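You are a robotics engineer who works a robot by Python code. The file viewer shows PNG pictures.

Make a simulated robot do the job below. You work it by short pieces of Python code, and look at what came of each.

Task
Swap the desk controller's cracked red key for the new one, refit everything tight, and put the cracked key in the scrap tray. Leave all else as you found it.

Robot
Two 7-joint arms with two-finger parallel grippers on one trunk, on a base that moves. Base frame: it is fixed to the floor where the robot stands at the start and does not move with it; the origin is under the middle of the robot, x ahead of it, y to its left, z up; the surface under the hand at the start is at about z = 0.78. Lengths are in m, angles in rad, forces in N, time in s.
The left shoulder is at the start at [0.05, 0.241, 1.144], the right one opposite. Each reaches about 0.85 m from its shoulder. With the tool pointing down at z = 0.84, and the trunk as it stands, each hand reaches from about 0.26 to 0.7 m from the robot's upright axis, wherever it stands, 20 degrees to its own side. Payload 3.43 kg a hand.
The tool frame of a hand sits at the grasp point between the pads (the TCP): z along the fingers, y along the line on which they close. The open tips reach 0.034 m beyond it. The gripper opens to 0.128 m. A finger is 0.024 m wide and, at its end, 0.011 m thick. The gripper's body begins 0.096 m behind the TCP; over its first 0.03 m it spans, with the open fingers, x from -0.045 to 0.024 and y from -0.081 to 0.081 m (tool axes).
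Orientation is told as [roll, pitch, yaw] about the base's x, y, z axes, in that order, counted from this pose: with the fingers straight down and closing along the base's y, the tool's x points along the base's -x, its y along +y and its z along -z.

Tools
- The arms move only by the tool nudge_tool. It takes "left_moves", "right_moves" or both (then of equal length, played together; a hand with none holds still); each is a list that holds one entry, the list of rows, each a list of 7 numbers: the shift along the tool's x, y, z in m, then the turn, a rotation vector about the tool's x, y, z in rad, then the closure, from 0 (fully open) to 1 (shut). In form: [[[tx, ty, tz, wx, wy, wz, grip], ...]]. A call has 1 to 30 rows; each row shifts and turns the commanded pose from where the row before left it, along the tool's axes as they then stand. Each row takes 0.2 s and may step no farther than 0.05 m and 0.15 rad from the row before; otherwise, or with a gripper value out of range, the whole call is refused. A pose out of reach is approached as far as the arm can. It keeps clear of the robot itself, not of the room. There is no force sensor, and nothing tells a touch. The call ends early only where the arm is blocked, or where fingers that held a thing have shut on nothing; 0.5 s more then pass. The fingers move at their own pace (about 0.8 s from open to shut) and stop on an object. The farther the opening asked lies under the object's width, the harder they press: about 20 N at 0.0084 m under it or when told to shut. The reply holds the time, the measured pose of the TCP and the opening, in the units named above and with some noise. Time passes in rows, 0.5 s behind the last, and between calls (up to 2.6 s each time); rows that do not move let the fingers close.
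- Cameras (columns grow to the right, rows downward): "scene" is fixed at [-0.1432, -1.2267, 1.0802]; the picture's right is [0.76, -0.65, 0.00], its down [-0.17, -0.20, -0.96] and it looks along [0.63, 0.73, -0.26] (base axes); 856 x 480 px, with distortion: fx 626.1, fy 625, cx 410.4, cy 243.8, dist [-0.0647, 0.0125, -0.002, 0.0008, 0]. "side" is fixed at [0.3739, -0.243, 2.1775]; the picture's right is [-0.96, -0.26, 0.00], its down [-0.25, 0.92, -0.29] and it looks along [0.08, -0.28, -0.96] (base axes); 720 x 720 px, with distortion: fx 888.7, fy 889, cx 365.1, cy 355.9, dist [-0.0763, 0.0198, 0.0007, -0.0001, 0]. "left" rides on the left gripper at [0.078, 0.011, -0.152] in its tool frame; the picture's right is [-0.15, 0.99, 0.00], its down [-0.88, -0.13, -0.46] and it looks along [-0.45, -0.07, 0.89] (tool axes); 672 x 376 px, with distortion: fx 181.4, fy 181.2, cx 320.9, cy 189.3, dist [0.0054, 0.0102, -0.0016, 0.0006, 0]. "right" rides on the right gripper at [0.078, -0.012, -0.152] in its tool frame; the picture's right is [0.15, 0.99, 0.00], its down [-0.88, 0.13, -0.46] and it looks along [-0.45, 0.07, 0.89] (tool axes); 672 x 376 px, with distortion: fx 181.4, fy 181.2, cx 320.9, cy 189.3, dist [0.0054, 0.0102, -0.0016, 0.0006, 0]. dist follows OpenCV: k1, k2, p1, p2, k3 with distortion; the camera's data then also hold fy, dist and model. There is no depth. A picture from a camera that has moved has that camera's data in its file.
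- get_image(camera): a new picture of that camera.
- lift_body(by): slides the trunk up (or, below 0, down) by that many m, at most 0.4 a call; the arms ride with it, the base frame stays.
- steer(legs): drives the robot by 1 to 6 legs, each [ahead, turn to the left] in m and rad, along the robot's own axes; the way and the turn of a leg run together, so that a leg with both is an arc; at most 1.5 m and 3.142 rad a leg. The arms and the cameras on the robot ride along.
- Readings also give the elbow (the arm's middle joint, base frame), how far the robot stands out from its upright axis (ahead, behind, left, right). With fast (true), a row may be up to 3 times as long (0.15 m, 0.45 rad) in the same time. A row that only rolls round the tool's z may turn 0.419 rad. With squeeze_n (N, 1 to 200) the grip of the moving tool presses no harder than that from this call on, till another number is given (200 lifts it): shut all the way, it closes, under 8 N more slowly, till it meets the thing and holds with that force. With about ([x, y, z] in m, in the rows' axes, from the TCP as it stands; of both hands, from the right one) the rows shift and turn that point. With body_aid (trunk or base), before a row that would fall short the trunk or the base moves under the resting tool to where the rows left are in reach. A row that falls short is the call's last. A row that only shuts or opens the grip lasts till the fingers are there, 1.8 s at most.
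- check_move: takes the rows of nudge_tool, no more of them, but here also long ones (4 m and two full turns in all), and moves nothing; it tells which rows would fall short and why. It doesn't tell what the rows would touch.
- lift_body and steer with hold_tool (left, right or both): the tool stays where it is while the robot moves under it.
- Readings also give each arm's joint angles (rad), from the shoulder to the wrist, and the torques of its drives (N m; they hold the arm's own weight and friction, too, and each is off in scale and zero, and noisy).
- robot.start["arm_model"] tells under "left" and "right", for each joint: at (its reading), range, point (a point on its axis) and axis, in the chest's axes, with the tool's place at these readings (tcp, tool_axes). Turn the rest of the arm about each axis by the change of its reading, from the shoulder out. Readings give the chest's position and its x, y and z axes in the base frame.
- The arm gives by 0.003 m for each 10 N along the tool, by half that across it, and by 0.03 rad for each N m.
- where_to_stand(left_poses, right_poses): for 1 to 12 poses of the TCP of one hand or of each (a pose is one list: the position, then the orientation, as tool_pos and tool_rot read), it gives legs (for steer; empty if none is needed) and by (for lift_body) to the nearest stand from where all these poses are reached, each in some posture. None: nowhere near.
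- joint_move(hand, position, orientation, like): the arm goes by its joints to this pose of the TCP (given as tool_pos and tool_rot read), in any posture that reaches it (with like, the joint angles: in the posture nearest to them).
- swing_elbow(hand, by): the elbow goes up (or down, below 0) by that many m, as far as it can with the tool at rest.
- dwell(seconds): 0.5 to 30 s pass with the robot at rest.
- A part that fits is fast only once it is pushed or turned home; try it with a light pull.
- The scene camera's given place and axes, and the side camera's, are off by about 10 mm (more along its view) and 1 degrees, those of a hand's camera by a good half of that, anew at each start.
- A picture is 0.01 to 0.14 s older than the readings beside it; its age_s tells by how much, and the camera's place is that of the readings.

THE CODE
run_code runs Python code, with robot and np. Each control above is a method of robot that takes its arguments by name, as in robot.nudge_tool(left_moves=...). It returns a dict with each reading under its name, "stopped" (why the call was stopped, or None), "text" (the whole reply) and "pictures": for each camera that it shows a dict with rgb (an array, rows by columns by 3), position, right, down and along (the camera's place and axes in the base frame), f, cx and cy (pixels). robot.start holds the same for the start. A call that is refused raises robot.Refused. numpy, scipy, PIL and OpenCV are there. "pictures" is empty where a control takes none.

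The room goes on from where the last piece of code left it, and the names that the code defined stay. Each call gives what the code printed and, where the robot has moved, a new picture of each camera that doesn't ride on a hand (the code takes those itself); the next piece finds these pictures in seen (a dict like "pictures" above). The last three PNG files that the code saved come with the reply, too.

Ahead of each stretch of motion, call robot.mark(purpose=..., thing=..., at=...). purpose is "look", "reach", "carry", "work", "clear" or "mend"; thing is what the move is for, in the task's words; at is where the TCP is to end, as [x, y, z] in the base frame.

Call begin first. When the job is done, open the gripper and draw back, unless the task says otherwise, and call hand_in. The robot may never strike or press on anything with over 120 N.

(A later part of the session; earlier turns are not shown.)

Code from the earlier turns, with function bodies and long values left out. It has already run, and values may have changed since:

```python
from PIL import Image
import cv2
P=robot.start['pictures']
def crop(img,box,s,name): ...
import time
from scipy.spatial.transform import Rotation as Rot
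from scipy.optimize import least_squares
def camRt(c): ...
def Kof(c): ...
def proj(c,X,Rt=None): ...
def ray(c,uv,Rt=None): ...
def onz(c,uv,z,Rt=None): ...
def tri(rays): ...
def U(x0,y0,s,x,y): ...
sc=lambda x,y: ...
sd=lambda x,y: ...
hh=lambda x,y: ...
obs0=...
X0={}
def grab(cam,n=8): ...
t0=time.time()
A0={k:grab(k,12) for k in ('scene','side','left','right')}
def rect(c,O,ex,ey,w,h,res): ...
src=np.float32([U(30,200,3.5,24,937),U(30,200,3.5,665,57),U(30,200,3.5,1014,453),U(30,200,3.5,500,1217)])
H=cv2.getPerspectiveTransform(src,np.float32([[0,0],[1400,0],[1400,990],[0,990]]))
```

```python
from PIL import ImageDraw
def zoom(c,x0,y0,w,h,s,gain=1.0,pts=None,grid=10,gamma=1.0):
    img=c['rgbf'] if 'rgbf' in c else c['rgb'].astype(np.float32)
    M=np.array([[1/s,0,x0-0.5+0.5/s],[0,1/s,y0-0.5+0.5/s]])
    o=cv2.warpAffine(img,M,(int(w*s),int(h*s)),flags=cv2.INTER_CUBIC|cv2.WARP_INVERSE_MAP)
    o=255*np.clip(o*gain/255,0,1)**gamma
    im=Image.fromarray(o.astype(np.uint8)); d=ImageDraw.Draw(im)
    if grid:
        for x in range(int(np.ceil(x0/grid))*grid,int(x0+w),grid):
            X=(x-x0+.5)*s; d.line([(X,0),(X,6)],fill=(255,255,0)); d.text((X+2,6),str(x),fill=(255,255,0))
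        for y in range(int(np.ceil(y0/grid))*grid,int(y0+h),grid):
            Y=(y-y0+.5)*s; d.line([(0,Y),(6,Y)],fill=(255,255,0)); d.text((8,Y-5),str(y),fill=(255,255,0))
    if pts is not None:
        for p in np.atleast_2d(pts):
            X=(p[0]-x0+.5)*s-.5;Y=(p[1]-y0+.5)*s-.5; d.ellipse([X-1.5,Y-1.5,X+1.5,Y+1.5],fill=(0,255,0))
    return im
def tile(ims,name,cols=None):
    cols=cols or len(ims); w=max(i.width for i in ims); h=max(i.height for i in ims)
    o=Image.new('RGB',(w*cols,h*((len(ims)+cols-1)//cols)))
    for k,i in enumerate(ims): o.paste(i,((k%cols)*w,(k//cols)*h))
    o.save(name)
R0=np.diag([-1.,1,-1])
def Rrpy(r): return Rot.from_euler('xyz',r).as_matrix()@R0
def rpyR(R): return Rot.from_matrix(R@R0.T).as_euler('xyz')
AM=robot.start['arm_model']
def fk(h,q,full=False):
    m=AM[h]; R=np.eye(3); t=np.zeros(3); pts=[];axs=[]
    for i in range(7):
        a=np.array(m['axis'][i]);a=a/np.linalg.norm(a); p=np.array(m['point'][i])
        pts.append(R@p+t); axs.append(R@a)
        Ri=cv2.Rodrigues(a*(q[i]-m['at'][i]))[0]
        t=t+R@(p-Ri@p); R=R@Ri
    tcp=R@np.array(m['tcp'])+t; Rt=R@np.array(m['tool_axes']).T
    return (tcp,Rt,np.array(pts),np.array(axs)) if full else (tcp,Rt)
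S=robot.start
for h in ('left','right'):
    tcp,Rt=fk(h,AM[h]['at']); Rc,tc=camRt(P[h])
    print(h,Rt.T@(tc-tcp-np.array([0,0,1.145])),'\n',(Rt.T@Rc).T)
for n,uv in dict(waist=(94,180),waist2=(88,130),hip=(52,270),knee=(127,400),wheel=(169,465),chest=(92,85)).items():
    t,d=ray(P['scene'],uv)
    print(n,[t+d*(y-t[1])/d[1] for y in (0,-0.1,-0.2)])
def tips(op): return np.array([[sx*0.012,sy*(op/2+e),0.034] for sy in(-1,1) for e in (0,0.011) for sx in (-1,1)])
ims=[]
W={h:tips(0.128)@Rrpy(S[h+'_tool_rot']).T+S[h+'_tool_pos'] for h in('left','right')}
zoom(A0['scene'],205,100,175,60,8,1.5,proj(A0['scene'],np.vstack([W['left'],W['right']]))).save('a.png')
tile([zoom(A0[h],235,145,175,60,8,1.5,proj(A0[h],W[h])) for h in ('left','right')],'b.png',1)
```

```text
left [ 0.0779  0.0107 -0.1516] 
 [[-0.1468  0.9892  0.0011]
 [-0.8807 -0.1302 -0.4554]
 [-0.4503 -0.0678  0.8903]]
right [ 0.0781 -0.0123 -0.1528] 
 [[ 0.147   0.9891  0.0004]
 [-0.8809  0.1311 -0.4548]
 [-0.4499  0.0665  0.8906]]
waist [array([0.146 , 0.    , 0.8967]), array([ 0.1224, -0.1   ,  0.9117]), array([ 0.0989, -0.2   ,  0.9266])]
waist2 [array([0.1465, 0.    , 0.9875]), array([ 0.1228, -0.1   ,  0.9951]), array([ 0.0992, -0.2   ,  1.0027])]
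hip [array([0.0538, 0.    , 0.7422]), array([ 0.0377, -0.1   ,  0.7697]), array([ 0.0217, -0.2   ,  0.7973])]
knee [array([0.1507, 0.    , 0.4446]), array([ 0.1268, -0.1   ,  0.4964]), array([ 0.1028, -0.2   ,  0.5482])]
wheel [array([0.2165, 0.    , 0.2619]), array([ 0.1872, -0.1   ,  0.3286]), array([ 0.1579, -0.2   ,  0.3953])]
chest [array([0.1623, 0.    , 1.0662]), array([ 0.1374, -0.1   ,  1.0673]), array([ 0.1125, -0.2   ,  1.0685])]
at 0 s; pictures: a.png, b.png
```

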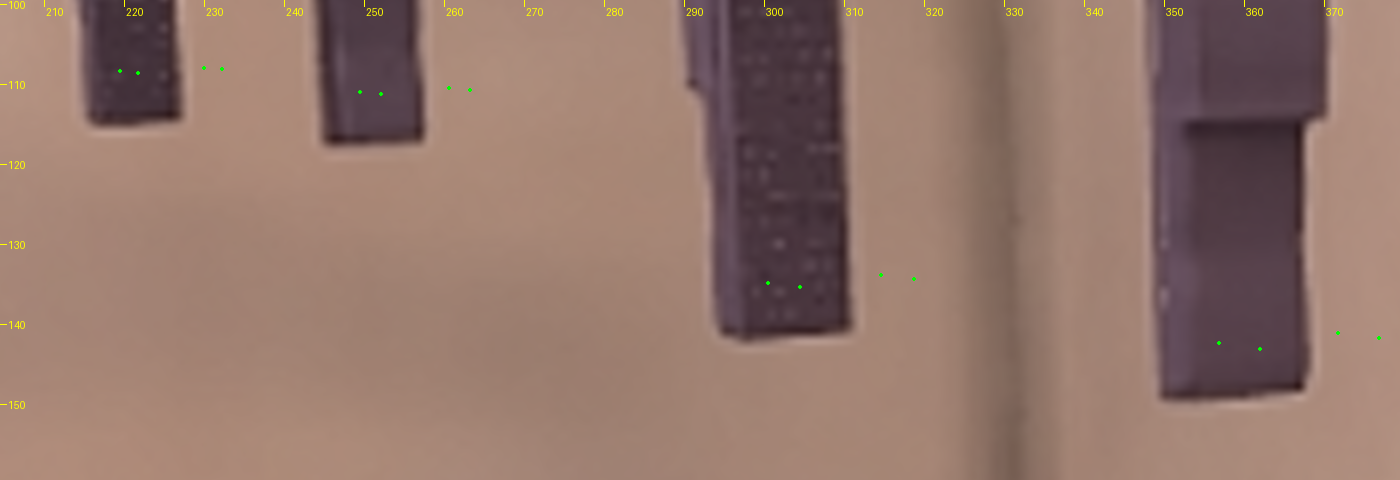

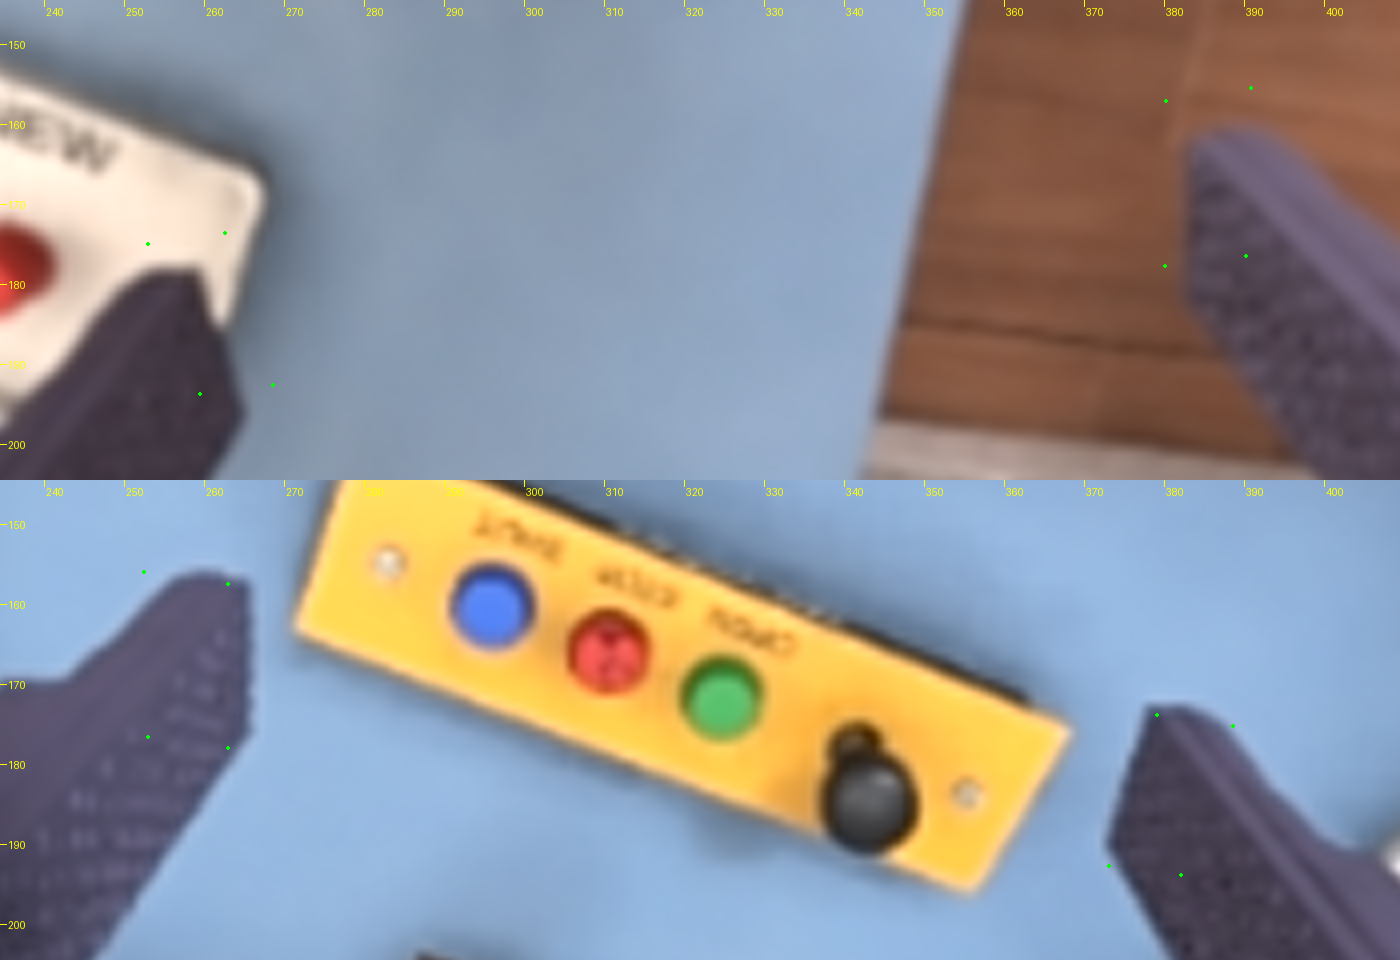

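```python
def orth(M): U_,_,V=np.linalg.svd(M); return U_@V
MOUNT={'left':(orth(np.array([[-0.1468,0.9892,0.0],[-0.8807,-0.1305,-0.4554],[-0.4503,-0.067,0.8903]]).T),np.array([0.078,0.011,-0.152])),
       'right':(orth(np.array([[0.147,0.9891,0.0],[-0.8809,0.1311,-0.4548],[-0.4499,0.0668,0.8906]]).T),np.array([0.078,-0.012,-0.152]))}
def toolpose(h,c):
    Rc,tc=camRt(c); Rm,tm=MOUNT[h]; R=Rc@Rm.T; return R,tc-R@tm
for k in A0: A0[k]['cam']=k
CAMS=['scene','side','left','right']
CORR={k:np.zeros(6) for k in CAMS}
def cRt(c,corr=None):
    x=(corr or CORR)[c['cam']]; R,t=camRt(c); return R@cv2.Rodrigues(x[:3].copy())[0],t+R@x[3:]
OBS=[] # (picture, pointname or fixed xyz, uv, sigma)
for k,o in obs0.items():
    for cam,uv in o.items(): OBS.append((A0[cam],k,np.array(uv,float),0.5 if k in('screwA','screwB','h1','h2') else 0.9))
def addtip(c,h,sy,uv,sig=0.5,e=0.0,op=0.128,hc=None):
    R,t=toolpose(h,hc or c); OBS.append((c,R@np.array([0,sy*(op/2+e),0.034])+t,np.array(uv,float),sig))
addtip(A0['left'],'left',-1,(262.4,187.1));addtip(A0['left'],'left',1,(382.6,171.9))
addtip(A0['right'],'right',-1,(265.9,166.6));addtip(A0['right'],'right',1,(375.35,181.35))
for h,sy,uv in (('left',1,(221.3,115)),('left',-1,(251.3,117.4)),('right',1,(302.7,141.3)),('right',-1,(358.8,148.9))): addtip(A0['scene'],h,sy,uv,0.7,0.004,hc=A0[h])
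PT=dict(X0)
def BA(verbose=True):
    global CORR
    names=sorted({o[1] for o in OBS if isinstance(o[1],str)})
    for n in names:
        if n not in PT: PT[n]=tri([ray(o[0],o[2],cRt(o[0])) for o in OBS if isinstance(o[1],str) and o[1]==n])[0]
    x0=np.concatenate([CORR[k] for k in CAMS]+[PT[n] for n in names])
    pics={}
    for i,o in enumerate(OBS): pics.setdefault(id(o[0]),(o[0],[]))[1].append(i)
    def res(x):
        co={k:x[6*i:6*i+6] for i,k in enumerate(CAMS)}; pt={n:x[24+3*i:27+3*i] for i,n in enumerate(names)}
        r=np.zeros((len(OBS),2))
        for c,idx in pics.values():
            Xs=np.array([pt[OBS[i][1]] if isinstance(OBS[i][1],str) else OBS[i][1] for i in idx])
            r[idx]=(proj(c,Xs,cRt(c,co))-np.array([OBS[i][2] for i in idx]))/np.array([OBS[i][3] for i in idx])[:,None]
        pr=[co[k]/(np.array([.012,.012,.012,.008,.008,.015])*(1 if k in('scene','side') else .55)) for k in CAMS]
        return np.concatenate([r.ravel()]+pr)
    s=least_squares(res,x0,loss='soft_l1',f_scale=2,x_scale=0.001)
    CORR={k:s.x[6*i:6*i+6].copy() for i,k in enumerate(CAMS)}
    C=np.sqrt(np.diag(np.linalg.pinv(s.jac.T@s.jac)))
    for i,n in enumerate(names): PT[n]=s.x[24+3*i:27+3*i].copy()
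    if verbose:
        for i,k in enumerate(CAMS): print(k,CORR[k],C[6*i:6*i+6])
        for i,n in enumerate(names): print(n,PT[n],C[24+3*i:27+3*i])
        r=res(s.x)[:2*len(OBS)].reshape(-1,2); print('rms',np.sqrt((r**2).mean()))
        for o,e in zip(OBS,r):
            if np.linalg.norm(e)>2.5: print('big',o[0]['cam'],o[1],o[2],e*o[3])
BA()
def pj(c,X): return proj(c,X,cRt(c))
def ry(c,uv): return ray(c,uv,cRt(c))
def oz(c,uv,z): return onz(c,uv,z,cRt(c))
for n,uv in dict(tabNR=(626,236),tabFR=(323,78),tabN=(358,719),scrap=(499,258),box=(371,288),butt=(293,213)).items(): print(n,oz(A0['side'],uv,0.78))
```

```text
scene [ 0.0031  0.0048  0.0028  0.0063 -0.0062 -0.0099] [0.0033 0.0026 0.0042 0.0023 0.0029 0.0055]
side [ 0.0077 -0.0058 -0.0057 -0.0006 -0.0008  0.0012] [0.004  0.005  0.0034 0.0069 0.0055 0.0061]
left [-0.      0.0011 -0.0092  0.0001 -0.0043  0.0093] [0.0049 0.0029 0.0023 0.0008 0.001  0.0011]
right [-0.0004 -0.0019  0.0049  0.      0.0032 -0.0095] [0.0048 0.0044 0.0031 0.0011 0.0011 0.0012]
card [ 0.6988 -0.2745  0.785 ] [0.0025 0.002  0.003 ]
cardT1 [ 0.8426 -0.316   1.0458] [0.003  0.0019 0.003 ]
cardT2 [ 0.7249 -0.7185  1.047 ] [0.0025 0.0026 0.0025]
h1 [ 0.557  -0.5157  0.7922] [0.0015 0.0014 0.0018]
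h2 [ 0.5465 -0.5545  0.7928] [0.0015 0.0015 0.0019]
knob [ 0.4206 -0.446   0.854 ] [0.0014 0.0014 0.0018]
neck [ 0.6702 -0.9635  0.7953] [0.0029 0.0036 0.0029]
new [ 0.5049 -0.2314  0.8071] [0.0016 0.0015 0.0022]
pAf [ 0.4633 -0.401   0.8099] [0.0015 0.0015 0.0025]
pAn [ 0.407  -0.385   0.8086] [0.0013 0.0014 0.002 ]
pBf [ 0.4075 -0.606   0.8121] [0.0014 0.0016 0.0018]
pBn [ 0.352  -0.5915  0.8108] [0.0014 0.0016 0.0017]
ptr [ 0.422  -1.0095  0.7954] [0.0022 0.0034 0.0023]
red [ 0.4008 -0.5189  0.8213] [0.0014 0.0015 0.0018]
screwA [ 0.4306 -0.4108  0.8145] [0.0011 0.0011 0.0013]
screwB [ 0.3851 -0.5801  0.8151] [0.0012 0.0013 0.0015]
tc1 [0.4066 0.0704 0.7796] [0.0019 0.0021 0.0026]
tip [ 0.66   -1.0645  0.7876] [0.0029 0.0041 0.003 ]
rms 0.4659128145421534
tabNR [ 0.1203 -0.9841  0.78  ]
tabFR [ 0.7141 -1.1466  0.78  ]
tabN [ 0.3542 -0.1119  0.78  ]
scrap [ 0.323  -0.8837  0.78  ]
box [ 0.5184 -0.772   0.78  ]
butt [ 0.6861 -0.87    0.78  ]
at 0 s; pictures: none, as the robot has not moved
```

```python
YAW=np.radians(-15.0); RT=Rot.from_euler('z',YAW).as_matrix()
def T2W(n,t,z): return RT@np.array([n,t,z])
def W2T(p): return np.asarray(p)@RT
for k in PT: print(k,W2T(PT[k]))
def RTab(yaw,tilt=0,lean=0):
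    # yaw about z rel. table; tilt: fingers swing toward +t; lean: fingers swing toward +n
    return RT@Rot.from_euler('y',-np.radians(lean)).as_matrix()@Rot.from_euler('x',np.radians(tilt)).as_matrix()@Rot.from_euler('z',np.radians(yaw)).as_matrix()@R0
def rv(R): return cv2.Rodrigues(R)[0].ravel()
def ik(h,p,R,q0,it=60):
    rg=np.array(AM[h]['range']); q=np.array(q0,float); lo=rg[:,0]+.05; hi=rg[:,1]-.05
    for i in range(it):
        t,Rt,pts,axs=fk(h,q,True)
        e=np.r_[p-t,0.3*rv(R@orth(Rt).T)]
        if np.linalg.norm(e)<2e-4: break
        J=np.vstack([np.cross(axs,t-pts).T,0.3*axs.T])
        for _ in range(2):
            dq=J.T@np.linalg.solve(J@J.T+1e-4*np.eye(6),e)
            bad=((q<=lo)&(dq<0))|((q>=hi)&(dq>0))
            if not bad.any(): break
            J[:,bad]=0
        q=np.clip(q+dq*min(1,0.3/(np.abs(dq).max()+1e-12)),lo,hi)
    return q,np.linalg.norm(e)
def tochest(st,p,R,zc=1.145):
    Rb=RT@Rot.from_euler('z',np.radians(st[2])).as_matrix(); return Rb.T@(p-T2W(st[0],st[1],zc)),Rb.T@R
poses=[('right','steady',T2W(.522,-.49,.82),RTab(-90,50)),('right','sd',T2W(.894,-.742,.817),RTab(-81)),
('right','hand',T2W(.55,-.45,.97),RTab(-90,90)),('right','plate',T2W(.522,-.373,.84),RTab(-90)),('right','rest',T2W(.595,-.53,.815),RTab(-90)),
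('right','scrap',T2W(.541,-.77,.83),RTab(-90)),('right','new',T2W(.5476,-.093,.825),RTab(-60)),('right','new30',T2W(.5476,-.105,.82),RTab(-90,30)),
('left','knob',T2W(.522,-.322,.875),RTab(0)),('left','A',T2W(.522,-.285,.98),RTab(0)),('left','B',T2W(.522,-.461,.98),RTab(0)),('left','h2',T2W(.671,-.394,.97),RTab(0)),('left','hand',T2W(.55,-.43,1.08),RTab(0))]
print([p[1] for p in poses])
for n in (0.17,0.2):
  for t in (-.35,-.42,-.5):
    for hd in (0,10,20,30):
        out=[]
        for h,nm,p,R in poses:
            q,e=ik(h,*tochest((n,t,hd),p,R),AM[h]['at']); out.append(int(e*1000))
        print(n,t,hd,out)
def pose6(p,R): return [float(x) for x in np.r_[p,rpyR(R)]]
r=robot.where_to_stand(left_poses=[pose6(p,R) for h,n,p,R in poses if h=='left'],right_poses=[pose6(p,R) for h,n,p,R in poses if h=='right' and n!='new'])
print(r['text'])
```

```text
screwA [ 0.5222 -0.2853  0.8145]
screwB [ 0.5221 -0.4607  0.8151]
pAn [ 0.4927 -0.2665  0.8086]
pAf [ 0.5513 -0.2675  0.8099]
pBn [ 0.4931 -0.4803  0.8108]
pBf [ 0.5505 -0.4799  0.8121]
h1 [ 0.6715 -0.354   0.7922]
h2 [ 0.6714 -0.3941  0.7928]
red [ 0.5214 -0.3974  0.8213]
new [ 0.5476 -0.0929  0.8071]
knob [ 0.5217 -0.3219  0.854 ]
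tip [ 0.913  -0.8574  0.7876]
ptr [ 0.6689 -0.8659  0.7954]
tc1 [0.3745 0.1732 0.7796]
card [ 0.746  -0.0843  0.785 ]
cardT1 [ 0.8957 -0.0871  1.0458]
cardT2 [ 0.8861 -0.5064  1.047 ]
neck [ 0.8967 -0.7572  0.7953]
['steady', 'sd', 'hand', 'plate', 'rest', 'scrap', 'new', 'new30', 'knob', 'A', 'B', 'h2', 'hand']
0.17 -0.35 0 [0, 81, 0, 11, 0, 0, 118, 0, 0, 0, 0, 0, 0]
0.17 -0.35 10 [0, 45, 0, 31, 0, 0, 28, 0, 0, 0, 0, 0, 0]
0.17 -0.35 20 [0, 17, 20, 44, 0, 0, 0, 0, 0, 0, 68, 65, 35]
0.17 -0.35 30 [0, 0, 0, 50, 0, 0, 0, 0, 0, 0, 133, 116, 117]
0.17 -0.42 0 [0, 70, 0, 15, 0, 0, 211, 37, 0, 0, 0, 0, 0]
0.17 -0.42 10 [0, 32, 0, 38, 0, 0, 109, 0, 0, 0, 0, 0, 0]
0.17 -0.42 20 [0, 0, 50, 56, 0, 0, 30, 0, 0, 0, 0, 1, 0]
0.17 -0.42 30 [0, 0, 12, 68, 0, 0, 0, 0, 0, 0, 53, 78, 30]
0.17 -0.5 0 [0, 62, 0, 5, 0, 0, 259, 152, 0, 0, 0, 0, 0]
0.17 -0.5 10 [0, 29, 0, 32, 0, 0, 216, 62, 0, 0, 0, 0, 0]
0.17 -0.5 20 [0, 0, 0, 55, 0, 0, 99, 0, 0, 0, 0, 0, 0]
0.17 -0.5 30 [0, 0, 52, 74, 7, 2, 45, 0, 0, 0, 0, 19, 0]
0.2 -0.35 0 [0, 55, 0, 27, 0, 0, 123, 0, 0, 0, 0, 0, 0]
0.2 -0.35 10 [0, 19, 0, 45, 0, 0, 24, 0, 0, 0, 0, 0, 0]
0.2 -0.35 20 [0, 0, 10, 56, 0, 0, 0, 0, 0, 0, 64, 44, 20]
0.2 -0.35 30 [0, 0, 0, 60, 0, 0, 0, 0, 0, 0, 138, 136, 102]
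0.2 -0.42 0 [0, 43, 0, 32, 0, 0, 211, 37, 0, 0, 0, 0, 0]
0.2 -0.42 10 [0, 4, 0, 54, 0, 0, 121, 0, 0, 0, 0, 0, 0]
0.2 -0.42 20 [0, 0, 41, 70, 0, 0, 37, 0, 0, 0, 0, 0, 0]
0.2 -0.42 30 [0, 0, 9, 79, 0, 0, 0, 0, 0, 0, 37, 39, 0]
0.2 -0.5 0 [0, 35, 0, 23, 0, 0, 214, 163, 0, 0, 0, 0, 0]
0.2 -0.5 10 [0, 0, 0, 48, 0, 0, 226, 40, 0, 0, 0, 0, 0]
0.2 -0.5 20 [0, 0, 0, 70, 12, 5, 114, 9, 0, 0, 0, 0, 0]
0.2 -0.5 30 [4, 0, 63, 85, 20, 23, 47, 0, 0, 0, 0, 0, 0]
code8:39: UserWarning: Gimbal lock detected. Setting third angle to zero since it is not possible to uniquely determine all angles.
  r=robot.where_to_stand(left_poses=[pose6(p,R) for h,n,p,R in poses if h=='left'],right_poses=[pose6(p,R) for h,n,p,R in poses if h=='right' and n!='new'])
legs: None
by: None
at 0 s; pictures: scene, side
```

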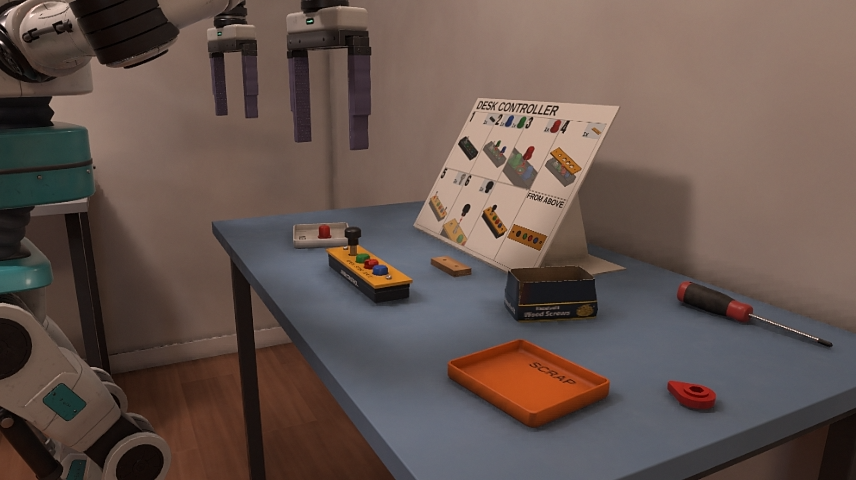

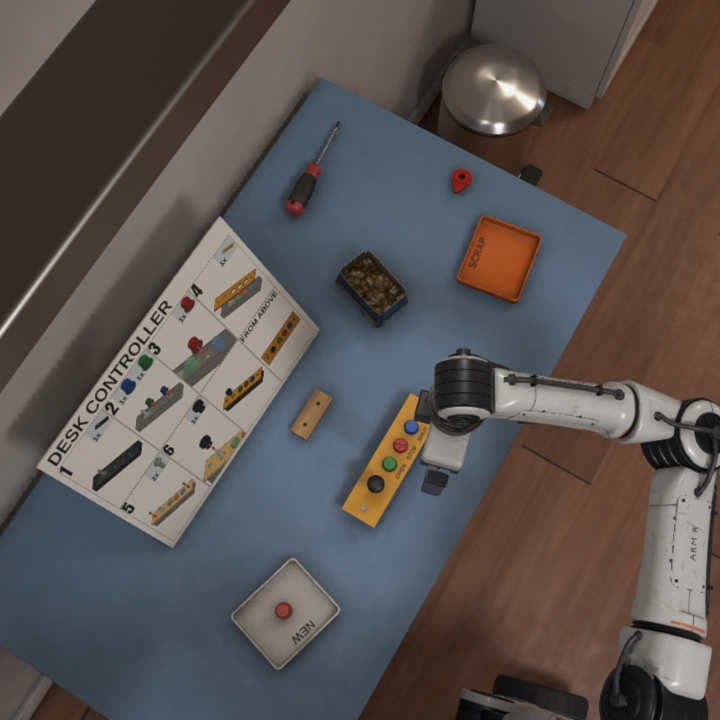

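```python
import warnings; warnings.filterwarnings('ignore')
for h in ('left','right'):
    t,R,pts,axs=fk(h,np.zeros(7),True); print(h,t,'\n',R,'\n',np.c_[pts,axs])
```

```text
left [ 0.0501  0.2412 -0.846 ] 
 [[-1.      0.0001 -0.0001]
 [ 0.0001  1.      0.0001]
 [ 0.0001  0.0001 -1.    ]] 
 [[ 0.05    0.1768  0.      0.     -1.      0.    ]
 [ 0.05    0.2412  0.      1.      0.     -0.    ]
 [ 0.05    0.2412 -0.093   0.0001  0.      1.    ]
 [ 0.0701  0.2411 -0.31   -0.0001 -1.      0.    ]
 [ 0.0501  0.2412 -0.406   0.0001  0.      1.    ]
 [ 0.05    0.2412 -0.61   -0.0002 -1.     -0.0001]
 [ 0.05    0.2412 -0.665   0.0001 -0.0001  1.    ]]
right [ 0.05   -0.2412 -0.8461] 
 [[-1.     -0.0002  0.0001]
 [-0.0002  1.     -0.0001]
 [-0.0001 -0.0001 -1.    ]] 
 [[ 0.05   -0.1767  0.      0.     -1.      0.    ]
 [ 0.05   -0.2411  0.     -1.      0.     -0.    ]
 [ 0.05   -0.2411 -0.093   0.     -0.     -1.    ]
 [ 0.07   -0.2412 -0.3101  0.0001 -1.      0.0001]
 [ 0.05   -0.2411 -0.4061 -0.     -0.0001 -1.    ]
 [ 0.05   -0.2412 -0.6101  0.0001 -1.      0.0002]
 [ 0.05   -0.2412 -0.6651  0.0001 -0.0001 -1.    ]]
at 0 s; pictures: none, as the robot has not moved
```

```python
def Ry(a): c,s=np.cos(a),np.sin(a); return np.array([[c,0,s],[0,1,0],[-s,0,c]])
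def Rz(a): c,s=np.cos(a),np.sin(a); return np.array([[c,-s,0],[s,c,0],[0,0,1]])
def Rx(a): c,s=np.cos(a),np.sin(a); return np.array([[1,0,0],[0,c,-s],[0,s,c]])
_q4=np.linspace(0.131,2.7,2000); _w=np.array([np.array([.02,0,-.31])+Ry(-a)@np.array([-.02,0,-.30]) for a in _q4]); _d=np.linalg.norm(_w,axis=1)
def aik(h,p,R,br=None):
    s=1 if h=='left' else -1; br=br or s
    w=p-0.236*R[:,2]-np.array([.05,s*.2412,0]); d=np.linalg.norm(w)
    if d>_d[0] or d<_d[-1]: return None,d,None
    q4=np.interp(-d,-_d,_q4); w0=np.array([.02,0,-.31])+Ry(-q4)@np.array([-.02,0,-.30])
    Ra=Rot.align_vectors([w/d],[w0/np.linalg.norm(w0)])[0]
    Ru=Rot.from_rotvec(np.outer(np.linspace(-np.pi,np.pi,180,endpoint=False),w/d))*Ra
    e=Ru.as_euler('YXZ'); wrap=lambda a:(a+np.pi)%(2*np.pi)-np.pi
    e2=np.c_[wrap(e[:,0]+np.pi),wrap(np.pi-e[:,1]),wrap(e[:,2]+np.pi)]
    Rw=(Ru*Rot.from_matrix(Ry(-q4))).inv()*Rot.from_matrix(R@R0.T); f=Rw.as_euler('ZYZ')
    if br>0: f=np.c_[wrap(f[:,0]+np.pi),-f[:,1],wrap(f[:,2]+np.pi)]
    Q=np.vstack([np.c_[-a[:,0],s*a[:,1],s*a[:,2],np.full(len(a),q4),s*f[:,0],-f[:,1],s*f[:,2]] for a in (e,e2)])
    el=Ru.apply([.02,0,-.31])+np.array([.05,s*.2412,0])
    return Q,d,np.vstack([el,el])
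def marg(h,p,R,no7=False,br=None):
    Q,d,el=aik(h,p,R,br)
    if Q is None: return -9,d,None,None
    rg=np.array(AM[h]['range']); M=np.minimum(Q-rg[:,0],rg[:,1]-Q)
    m=M[:,:6].min(1) if no7 else M.min(1); i=m.argmax(); return m[i],d,Q[i],el[i]
print(marg('right',*fk('right',AM['right']['at'])))
poses=[('right','steady',T2W(.522,-.49,.82),RTab(-90,50)),('right','sd',T2W(.894,-.742,.817),RTab(-81)),
('right','hand',T2W(.55,-.45,.97),RTab(-90,89)),('right','plate-',T2W(.522,-.373,.84),RTab(-90)),('right','plate+',T2W(.522,-.373,.84),RTab(90)),
('right','scrap',T2W(.541,-.77,.83),RTab(0)),('right','new',T2W(.5476,-.093,.825),RTab(0)),
('left','A',T2W(.522,-.285,.98),RTab(0)),('left','B',T2W(.522,-.461,.98),RTab(0)),('left','h2',T2W(.671,-.394,.97),RTab(0)),('left','hand',T2W(.55,-.43,1.08),RTab(0))]
print('             ',' '.join('%9s'%p[1] for p in poses))
for n in (0.13,0.17,0.2):
  for t in (-.3,-.36,-.42,-.5):
    for hd in (0,10,15,20,25):
        out=[]
        for h,nm,p,R in poses:
            m,d,q,el=marg(h,*tochest((n,t,hd),p,R),no7=h=='left' or nm in('new','scrap')); out.append('%5.2f/%3d'%(m,d*1000))
        print('%.2f %.2f %2d'%(n,t,hd),' '.join(out))
```

```text
(np.float64(0.5129059154520497), np.float64(0.41205554776083286), array([ 0.193 ,  2.0315, -0.1919,  1.7935,  2.0171, -1.4942,  0.1164]), array([ 0.0435, -0.5206,  0.1357]))
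                 steady        sd      hand    plate-    plate+     scrap       new         A         B        h2      hand
0.13 -0.30  0  0.69/404 -9.00/747  0.63/432  0.12/387  0.61/387  0.68/434 -0.12/585  0.66/416  0.11/532  0.08/597  0.17/551
0.13 -0.30 10  0.56/375 -9.00/711  0.62/402  0.04/345  0.44/345  0.70/408  0.16/551  0.48/454 -0.12/564 -9.00/635 -0.10/583
0.13 -0.30 15  0.51/363 -9.00/696  0.60/390  0.02/324  0.36/324  0.66/398  0.29/532  0.37/472 -0.25/579 -9.00/653 -0.25/599
0.13 -0.30 20  0.47/353 -9.00/681  0.58/380 -0.01/303  0.28/303  0.63/391  0.42/513  0.27/490 -0.39/592 -9.00/670 -9.00/613
0.13 -0.30 25  0.45/346 -9.00/669  0.55/372  0.03/283  0.20/283  0.61/387  0.55/493  0.16/506 -0.55/605 -9.00/687 -9.00/626
0.13 -0.36  0  0.62/389 -9.00/733  0.74/416  0.13/416  0.66/416  0.68/406 -9.00/632  0.61/386  0.32/488  0.34/566  0.38/512
0.13 -0.36 10  0.49/356 -9.00/696  0.60/383  0.01/376  0.57/376  0.57/375 -0.14/599  0.63/426  0.10/523 -0.06/605  0.14/547
0.13 -0.36 15  0.43/342 -9.00/679  0.54/368 -0.00/356  0.48/356  0.52/363  0.04/581  0.54/446 -0.01/538 -9.00/624  0.02/563
0.13 -0.36 20  0.38/330 -9.00/663  0.49/356  0.06/335  0.40/335  0.48/354  0.19/563  0.44/465 -0.12/553 -9.00/642 -0.10/578
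0.13 -0.36 25  0.34/320 -9.00/650  0.45/346  0.12/314  0.32/314  0.45/347  0.33/543  0.34/483 -0.23/567 -9.00/660 -0.24/593
0.13 -0.42  0  0.60/383 -9.00/724  0.70/408  0.16/452  0.50/452  0.60/385 -9.00/681  0.52/365  0.51/449  0.52/539  0.53/478
0.13 -0.42 10  0.45/347 -9.00/685  0.55/372  0.06/413  0.68/413  0.46/351 -9.00/650  0.66/406  0.30/485  0.22/580  0.34/514
0.13 -0.42 15  0.39/331 -9.00/667  0.48/356  0.03/393  0.64/393  0.41/336 -9.00/632  0.67/426  0.20/502  0.02/600  0.23/532
0.13 -0.42 20  0.33/317 -9.00/650  0.43/341  0.09/373  0.55/373  0.36/324 -9.00/614  0.59/446  0.09/518 -9.00/619  0.11/548
0.13 -0.42 25  0.28/304 -9.00/635  0.38/329  0.16/352  0.47/352  0.32/314  0.04/595  0.49/466 -0.02/533 -9.00/637 -0.01/564
0.13 -0.50  0  0.62/389 -9.00/719  0.72/411  0.11/507  0.23/507  0.54/370 -9.00/749  0.46/350  0.68/403  0.59/512  0.57/442
0.13 -0.50 10  0.47/352 -9.00/679  0.55/373  0.10/471  0.46/471  0.39/332 -9.00/719  0.61/392  0.54/442  0.45/555  0.54/480
0.13 -0.50 15  0.40/334 -9.00/660  0.48/354  0.07/452  0.56/452  0.32/314 -9.00/703  0.63/413  0.44/461  0.30/575  0.45/498
0.13 -0.50 20  0.33/316 -9.00/641  0.41/337  0.08/432  0.66/432  0.26/298 -9.00/685  0.64/434  0.34/479  0.11/595  0.35/516
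0.13 -0.50 25  0.27/301 -9.00/625  0.35/322  0.15/412  0.70/412  0.21/284 -9.00/667  0.64/454  0.23/496 -9.00/615  0.24/534
0.17 -0.30  0  0.55/371 -9.00/709  0.64/398  0.03/352  0.47/352  0.66/402 -0.06/561  0.60/383  0.13/507  0.22/565  0.21/525
0.17 -0.30 10  0.44/343 -9.00/674  0.54/370  0.02/311  0.31/311  0.57/377  0.18/528  0.51/421 -0.08/538 -0.14/602 -0.01/556
0.17 -0.30 15  0.39/333 -9.00/658  0.50/359  0.09/290  0.23/290  0.54/369  0.30/510  0.41/438 -0.18/551 -9.00/620 -0.13/570
0.17 -0.30 20  0.36/324 -9.00/644  0.46/350  0.15/270  0.16/270  0.52/363  0.42/492  0.31/455 -0.29/564 -9.00/636 -0.25/584
0.17 -0.30 25  0.34/319 -9.00/633  0.44/344  0.08/249  0.08/249  0.51/361  0.53/472  0.22/471 -0.39/576 -9.00/652 -0.38/597
0.17 -0.36  0  0.48/355 -9.00/694  0.59/381  0.09/384  0.60/384  0.55/371 -0.47/610  0.47/351  0.33/461  0.43/531  0.41/484
0.17 -0.36 10  0.36/323 -9.00/657  0.46/349  0.08/345  0.44/345  0.43/342 -0.07/578  0.63/391  0.13/494  0.14/570  0.20/517
0.17 -0.36 15  0.31/310 -9.00/640  0.40/336  0.15/325  0.36/325  0.39/331  0.07/561  0.58/410  0.04/509 -0.02/589  0.10/533
0.17 -0.36 20  0.26/299 -9.00/625  0.36/324  0.22/304  0.28/304  0.36/323  0.20/543  0.49/428 -0.06/523 -0.24/607 -0.01/548
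0.17 -0.36 25  0.23/291 -9.00/612  0.33/316  0.21/284  0.21/284  0.34/318  0.33/525  0.40/446 -0.16/536 -9.00/624 -0.11/561
0.17 -0.42  0  0.45/348 -9.00/685  0.55/372  0.09/423  0.50/423  0.45/348 -9.00/661  0.37/327  0.52/419  0.58/503  0.57/448
0.17 -0.42 10  0.32/313 -9.00/646  0.41/337  0.10/385  0.61/385  0.32/315 -9.00/630  0.54/369  0.33/454  0.34/543  0.40/483
0.17 -0.42 15  0.26/298 -9.00/628  0.35/322  0.17/366  0.53/366  0.27/301 -9.00/614  0.62/389  0.23/470  0.20/563  0.29/500
0.17 -0.42 20  0.21/285 -9.00/612  0.30/308  0.24/346  0.45/346  0.23/290 -0.10/597  0.65/408  0.14/486  0.04/582  0.19/516
0.17 -0.42 25  0.17/273  0.53/597  0.25/296  0.31/326  0.37/326  0.20/282  0.08/578  0.56/427  0.04/500 -0.14/600  0.09/531
0.17 -0.50  0  0.48/355 -9.00/680  0.56/375  0.02/481  0.25/481  0.39/331 -9.00/731  0.31/311  0.54/370  0.61/474  0.59/409
0.17 -0.50 10  0.34/318 -9.00/639  0.41/338  0.07/446  0.45/446  0.24/293 -9.00/702  0.47/353  0.58/408  0.54/516  0.59/446
0.17 -0.50 15  0.27/301 -9.00/620  0.34/320  0.15/428  0.55/428  0.18/276 -9.00/686  0.56/374  0.48/426  0.43/537  0.52/464
0.17 -0.50 20  0.21/284  0.44/602  0.28/304  0.22/409  0.64/409  0.12/261 -9.00/669  0.65/395  0.39/443  0.29/557  0.43/481
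0.17 -0.50 25  0.15/269  0.68/585  0.22/288  0.29/389  0.62/389  0.08/248 -9.00/652  0.66/415  0.29/460  0.13/576  0.33/498
0.20 -0.30  0  0.45/347 -9.00/680  0.56/374 -0.01/327  0.37/327  0.58/378 -0.04/544  0.50/360  0.13/490  0.27/541  0.23/506
0.20 -0.30 10  0.35/321 -9.00/646  0.45/347  0.14/286  0.22/286  0.48/356  0.18/512  0.52/396 -0.06/519 -0.01/578  0.03/536
0.20 -0.30 15  0.31/312 -9.00/630  0.41/337  0.14/266  0.14/266  0.46/348  0.29/495  0.43/413 -0.15/532 -0.18/595 -0.07/550
0.20 -0.30 20  0.29/305 -9.00/617  0.38/330  0.07/245  0.07/245  0.44/344  0.40/477  0.34/430 -0.25/544 -9.00/611 -0.17/563
0.20 -0.30 25  0.27/301  0.36/605  0.36/325 -0.00/225 -0.00/225  0.43/343  0.51/459  0.25/445 -0.34/555 -9.00/627 -0.27/575
0.20 -0.36  0  0.38/329 -9.00/665  0.48/355  0.08/361  0.51/361  0.44/345 -0.33/594  0.37/326  0.33/442  0.47/506  0.42/464
0.20 -0.36 10  0.27/300 -9.00/628  0.36/325  0.20/323  0.36/323  0.34/318 -0.05/564  0.52/365  0.14/473  0.21/545  0.23/496
0.20 -0.36 15  0.22/287 -9.00/612  0.31/312  0.27/303  0.28/303  0.30/308  0.07/548  0.60/383  0.06/488  0.08/563  0.14/511
0.20 -0.36 20  0.18/278  0.52/597  0.27/302  0.21/283  0.21/283  0.27/301  0.20/530  0.52/401 -0.03/501 -0.07/580  0.04/525
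0.20 -0.36 25  0.16/270  0.69/584  0.25/294  0.13/263  0.13/263  0.26/298  0.32/512  0.43/418 -0.12/514 -0.23/597 -0.05/538
0.20 -0.42  0  0.35/322 -9.00/655  0.44/346  0.06/402  0.50/402  0.34/320 -9.00/646  0.27/300  0.52/398  0.62/476  0.59/427
0.20 -0.42 10  0.23/289 -9.00/616  0.31/312  0.21/366  0.53/366  0.22/288 -9.00/617  0.42/341  0.34/431  0.41/516  0.43/460
0.20 -0.42 15  0.17/274  0.49/599  0.26/297  0.28/347  0.45/347  0.18/275 -0.25/602  0.50/361  0.25/447  0.28/536  0.33/476
0.20 -0.42 20  0.13/262  0.69/582  0.21/284  0.36/328  0.37/328  0.14/265 -0.07/585  0.58/380  0.16/462  0.14/554  0.24/492
0.20 -0.42 25  0.09/251  0.71/568  0.17/273  0.30/308  0.30/308  0.11/258  0.08/567  0.60/399  0.08/476  0.00/572  0.14/506
0.20 -0.50  0  0.38/330 -9.00/650  0.46/349  0.03/462  0.24/462  0.28/302 -9.00/718  0.20/282  0.44/346  0.62/446  0.59/385
0.20 -0.50 10  0.25/294  0.23/609  0.32/313  0.18/429  0.43/429  0.14/265 -9.00/690  0.36/324  0.59/383  0.60/488  0.61/421
0.20 -0.50 15  0.18/277  0.61/590  0.25/295  0.25/412  0.52/412  0.08/248 -9.00/675  0.44/344  0.50/401  0.49/508  0.56/439
0.20 -0.50 20  0.13/261  0.70/572  0.19/279  0.32/393  0.61/393  0.02/233 -9.00/659  0.52/365  0.41/418  0.37/528  0.47/456
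0.20 -0.50 25  0.07/247  0.71/556  0.14/265  0.39/374  0.56/374 -0.02/221 -9.00/642  0.61/386  0.32/434  0.24/547  0.38/472
at 0 s; pictures: none, as the robot has not moved
```

```python
from scipy.spatial.transform import Slerp
from scipy.ndimage import gaussian_filter1d
LOG=[]
def shot(cam,n=6):
    c=grab(cam,n); c['cam']=cam; return c
def meas(h):
    c=robot.get_image(camera=h)['pictures'][h]; R,p=toolpose(h,c); return p,R
CMD={h:dict(zip('pR',meas(h)),op=0.128) for h in('left','right')}
def sync():
    for h in CMD: CMD[h]['p'],CMD[h]['R']=meas(h)
def path(h,wps,n=None,v=0.04,w=0.12,rnd=0.06,ease=True):
    # wps: list of (p,R,opening); None keeps the value
    ps=[CMD[h]['p']];Rs=[CMD[h]['R']];os_=[CMD[h]['op']]
    for p,R,o in wps:
        ps.append(ps[-1] if p is None else np.array(p,float));Rs.append(Rs[-1] if R is None else R);os_.append(os_[-1] if o is None else o)
    L=[max(np.linalg.norm(ps[i+1]-ps[i])/v,np.linalg.norm(rv(Rs[i].T@Rs[i+1]))/w,1e-3) for i in range(len(wps))]
    s=np.r_[0,np.cumsum(L)]; tot=s[-1]; s=s/tot
    if n is None: n=int(np.ceil(tot+(1.3 if ease else 0)))
    wt=np.ones(n)
    if ease and n>=4: wt[0]=wt[-1]=.45; wt[1]=wt[-2]=.9
    u=np.clip(np.cumsum(wt)/wt.sum(),0,1)
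    g=np.linspace(0,1,401); Pg=np.stack([np.interp(g,s,np.array(ps)[:,k]) for k in range(3)],1)
    if rnd and len(wps)>1:
        E=np.vstack([2*Pg[0]-Pg[:0:-1],Pg,2*Pg[-1]-Pg[-2::-1]]); Pg=gaussian_filter1d(E,rnd*400*0.6,axis=0)[400:801]
    sl=Slerp(s,Rot.from_matrix(Rs))
    return [(np.array([np.interp(x,g,Pg[:,k]) for k in range(3)]),sl(x).as_matrix(),float(np.interp(x,s,os_))) for x in u]
def torows(h,pl):
    p,R=CMD[h]['p'],CMD[h]['R']; rows=[]
    for p2,R2,o in pl:
        rows.append([float(x) for x in np.r_[R.T@(p2-p),Rot.from_matrix(R.T@R2).as_rotvec(),np.clip(1-o/0.128,0,1)]]); p,R=p2,R2
    return rows
def report(r,hs=('left','right')):
    print('t',r.get('time_s'),'stopped',r['stopped'],'chest',r.get('chest position'))
    for h in hs:
        p,R=meas(h); LOG.append((h,p,R,np.array(r[h+'_tool_pos']),Rrpy(r[h+'_tool_rot'])))
        print(h,'T',W2T(p),'err mm',W2T(p-CMD[h]['p']).round(5)*1000,'mrad',W2T(Rot.from_matrix(R@CMD[h]['R'].T).as_rotvec()).round(4)*1000,'open',r[h+'_opening'])
        print('   q',r[h+'_joint angles'],'tq',r[h+'_joint torques'])
def play(pls,check=False,quiet=False,**kw):
    global LAST
    a={h+'_moves':[torows(h,pl)] for h,pl in pls.items()}
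    if check:
        r=robot.check_move(**a); print(len(list(pls.values())[0]),'rows:',r['text']); return r
    r=robot.nudge_tool(**a,**kw); LAST=r
    for h,pl in pls.items(): CMD[h].update(p=pl[-1][0],R=pl[-1][1],op=pl[-1][2])
    if r['stopped']: print('!!!',r['text'])
    if not quiet: report(r,list(pls))
    return r
def go(left=None,right=None,check=False,n=None,v=0.04,w=0.12,rnd=0.06,ease=True,quiet=False,**kw):
    W_={h:x for h,x in(('left',left),('right',right)) if x}
    n=n or max(len(path(h,x,None,v,w,rnd,ease)) for h,x in W_.items())
    return play({h:path(h,x,n,v,w,rnd,ease) for h,x in W_.items()},check,quiet,**kw)
print(CMD)
for uv in [(427,51),(526,61)]: print(W2T(oz(A0['left'],uv,0)))
print('wheel',oz(A0['right'],(400,35),0.1))
preL=[(np.array([0.372,0.07,1.02]),R0,0.09)]
preR=[(np.array([0.372,-0.2,0.97]),RT.T@RTab(-90,35),0.1)]
go(left=preL,right=preR,check=True)
```

```text
{'left': {'p': array([ 0.4403, -0.0157,  1.0455]), 'R': array([[-1.    , -0.0005, -0.0003],
       [-0.0005,  1.    , -0.001 ],
       [ 0.0003, -0.001 , -1.    ]]), 'op': 0.128}, 'right': {'p': array([ 0.3433, -0.5042,  1.0312]), 'R': array([[-1.    ,  0.0007,  0.0002],
       [ 0.0007,  1.    , -0.    ],
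       [-0.0002, -0.    , -1.    ]]), 'op': 0.128}}
[0.0812 0.6081 0.    ]
[0.0744 1.1293 0.    ]
wheel [-0.0349 -0.1861  0.1   ]
16 rows: every row is in reach
at 0 s; pictures: scene, side
```

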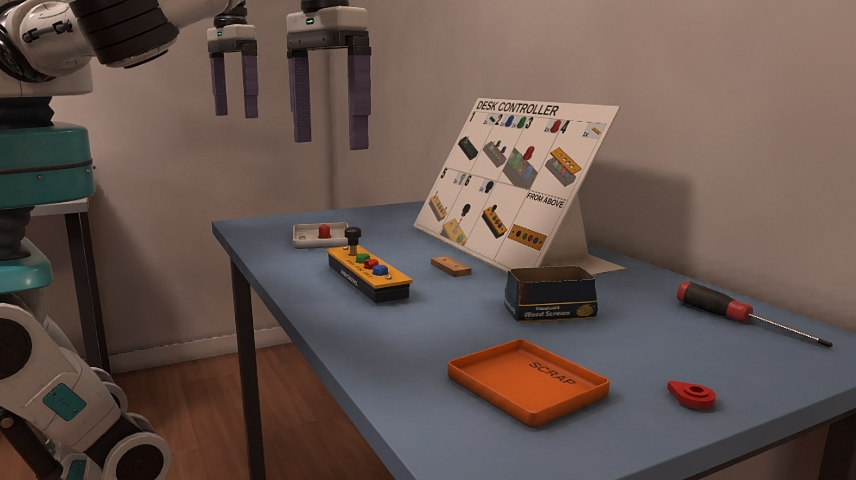

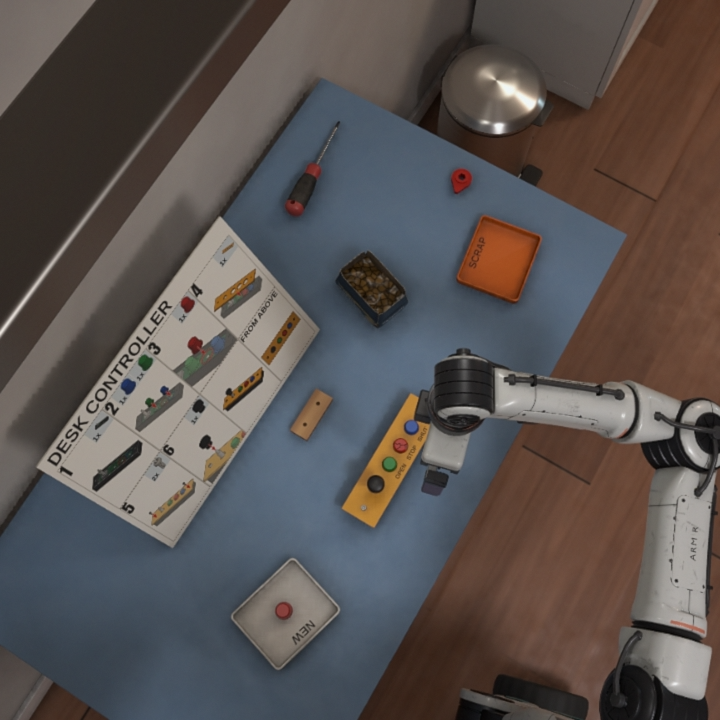

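```python
def mark(p,thing,at): robot.mark(purpose=p,thing=thing,at=[float(x) for x in at])
mark('reach','desk controller',T2W(.522,-.31,1.0))
preL=[(np.array([0.372,0.07,1.0]),R0,0.07)]
preR=[(np.array([0.372,-0.14,0.96]),RT.T@RTab(-90,45),0.09)]
go(left=preL,right=preR)
print(LAST['text'])
r=robot.steer(legs=[[0,-1.606],[0.325,0],[0.1075,1.344]]); print(r['text']); sync(); report(r)
```

```text
t 4.0 stopped None chest [-0.0005, -0.0001, 1.1454]
left T [0.342  0.1633 0.9988] err mm [ 0.81 -0.62 -1.19] mrad [-0.8 -0.2  1.5] open 0.0691
   q [1.745, 0.475, -1.464, 1.95, -1.354, 1.684, -1.646] tq [12.94, -0.55, 6.99, -0.74, -0.17, 0.0, 0.11]
right T [ 0.396  -0.04    0.9589] err mm [ 0.45 -1.05 -1.07] mrad [-0.6 -3.1  5.7] open 0.0902
   q [0.883, 1.145, -0.833, 2.133, 1.909, -1.192, 2.386] tq [7.89, 4.67, 6.24, 1.22, 0.51, 0.57, -0.02]
time_s: 4.0
left_tool_pos: [0.3721, 0.0706, 0.9993]
left_tool_rot: [0.001, 0.001, 0.003]
left_opening: 0.0691
left_joint angles: [1.745, 0.475, -1.464, 1.95, -1.354, 1.684, -1.646]
left_joint torques: [12.94, -0.55, 6.99, -0.74, -0.17, 0.0, 0.11]
left_elbow: [0.3299, 0.3628, 1.1944]
right_tool_pos: [0.3728, -0.1387, 0.9602]
right_tool_rot: [0.003, 0.783, -1.561]
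right_opening: 0.0902
right_joint angles: [0.883, 1.145, -0.833, 2.133, 1.909, -1.192, 2.386]
right_joint torques: [7.89, 4.67, 6.24, 1.22, 0.51, 0.57, -0.02]
right_elbow: [0.1677, -0.5168, 1.0633]
left joints allow a turn about the tool's z of: [1.396, -5.411]
right joints allow a turn about the tool's z of: [0.524, -5.411]
trunk travel left (down, up): [-0.316, 0.085]
robot x, y, heading: [-0.0016, -0.0026, 0.002]
stands out: [0.438, 0.28, 0.423, 0.589]
chest position: [-0.0005, -0.0001, 1.1454]
chest axes: [[1.0, 0.0, 0.0001], [0.0, 1.0, -0.0001], [-0.0001, 0.0001, 1.0]]
time_s: 13.6
left_tool_pos: [0.425, -0.4289, 0.9995]
left_tool_rot: [0.0, 0.001, -0.248]
left_opening: 0.0691
left_joint angles: [1.745, 0.476, -1.464, 1.95, -1.356, 1.684, -1.646]
left_joint torques: [12.68, -1.43, 6.65, -1.15, -0.1, 0.14, 0.06]
left_elbow: [0.4555, -0.1291, 1.1942]
right_tool_pos: [0.3745, -0.6325, 0.9589]
right_tool_rot: [0.005, 0.785, -1.81]
right_opening: 0.0902
right_joint angles: [0.883, 1.145, -0.831, 2.131, 1.909, -1.192, 2.384]
right_joint torques: [7.83, 4.57, 6.23, 1.37, 0.53, 0.64, 0.01]
right_elbow: [0.0806, -0.9458, 1.0624]
trunk travel left (down, up): [-0.316, 0.085]
robot x, y, heading: [0.05, -0.4062, -0.249]
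stands out: [0.438, 0.28, 0.423, 0.589]
chest position: [0.047, -0.4047, 1.1449]
chest axes: [[0.9691, -0.2465, -0.0002], [0.2465, 0.9691, 0.0001], [0.0001, -0.0002, 1.0]]
t 13.6 stopped None chest [0.047, -0.4047, 1.1449]
left T [ 0.5223 -0.3032  0.9987] err mm [0. 0. 0.] mrad [0. 0. 0.] open 0.0691
   q [1.745, 0.476, -1.464, 1.95, -1.356, 1.684, -1.646] tq [12.68, -1.43, 6.65, -1.15, -0.1, 0.14, 0.06]
right T [ 0.5247 -0.515   0.959 ] err mm [0. 0. 0.] mrad [0. 0. 0.] open 0.0902
   q [0.883, 1.145, -0.831, 2.131, 1.909, -1.192, 2.384] tq [7.83, 4.57, 6.23, 1.37, 0.53, 0.64, 0.01]
at 14 s; pictures: scene, side
```

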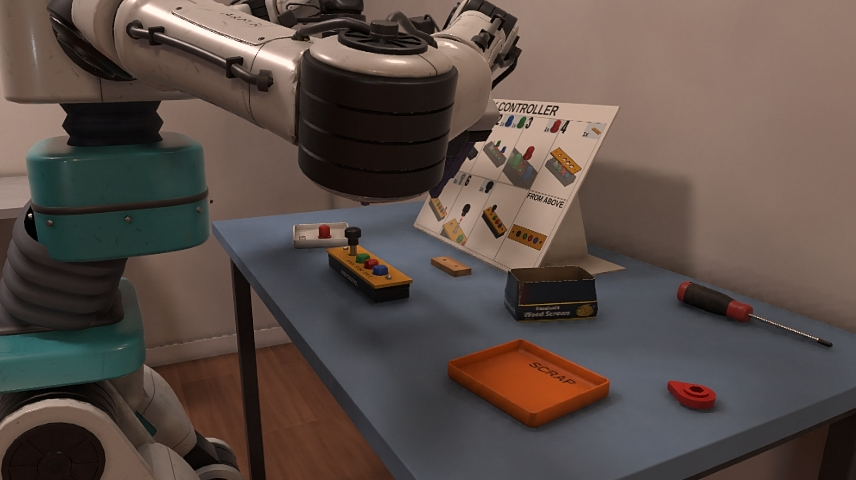

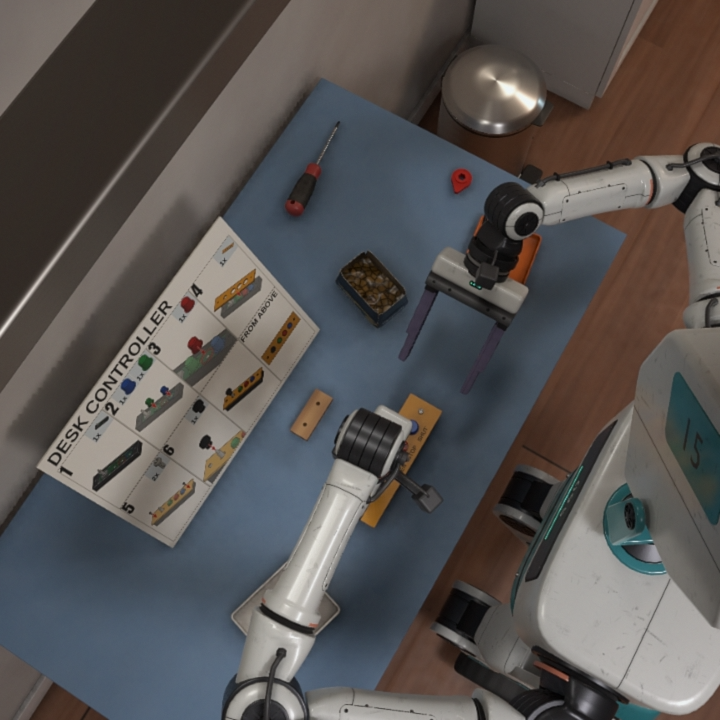

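```python
A1={k:shot(k,10 if k in('left','right') else 3) for k in CAMS}
def full(c,name,s=2,pts=None): zoom(c,0,0,c['rgb'].shape[1],c['rgb'].shape[0],s,1.1,pts,50).save(name)
allp=np.array([PT[k] for k in PT])
full(A1['left'],'a.png',2,pj(A1['left'],allp)); full(A1['right'],'b.png',2,pj(A1['right'],allp))
```

```text
at 14 s; pictures: a.png, b.png
```

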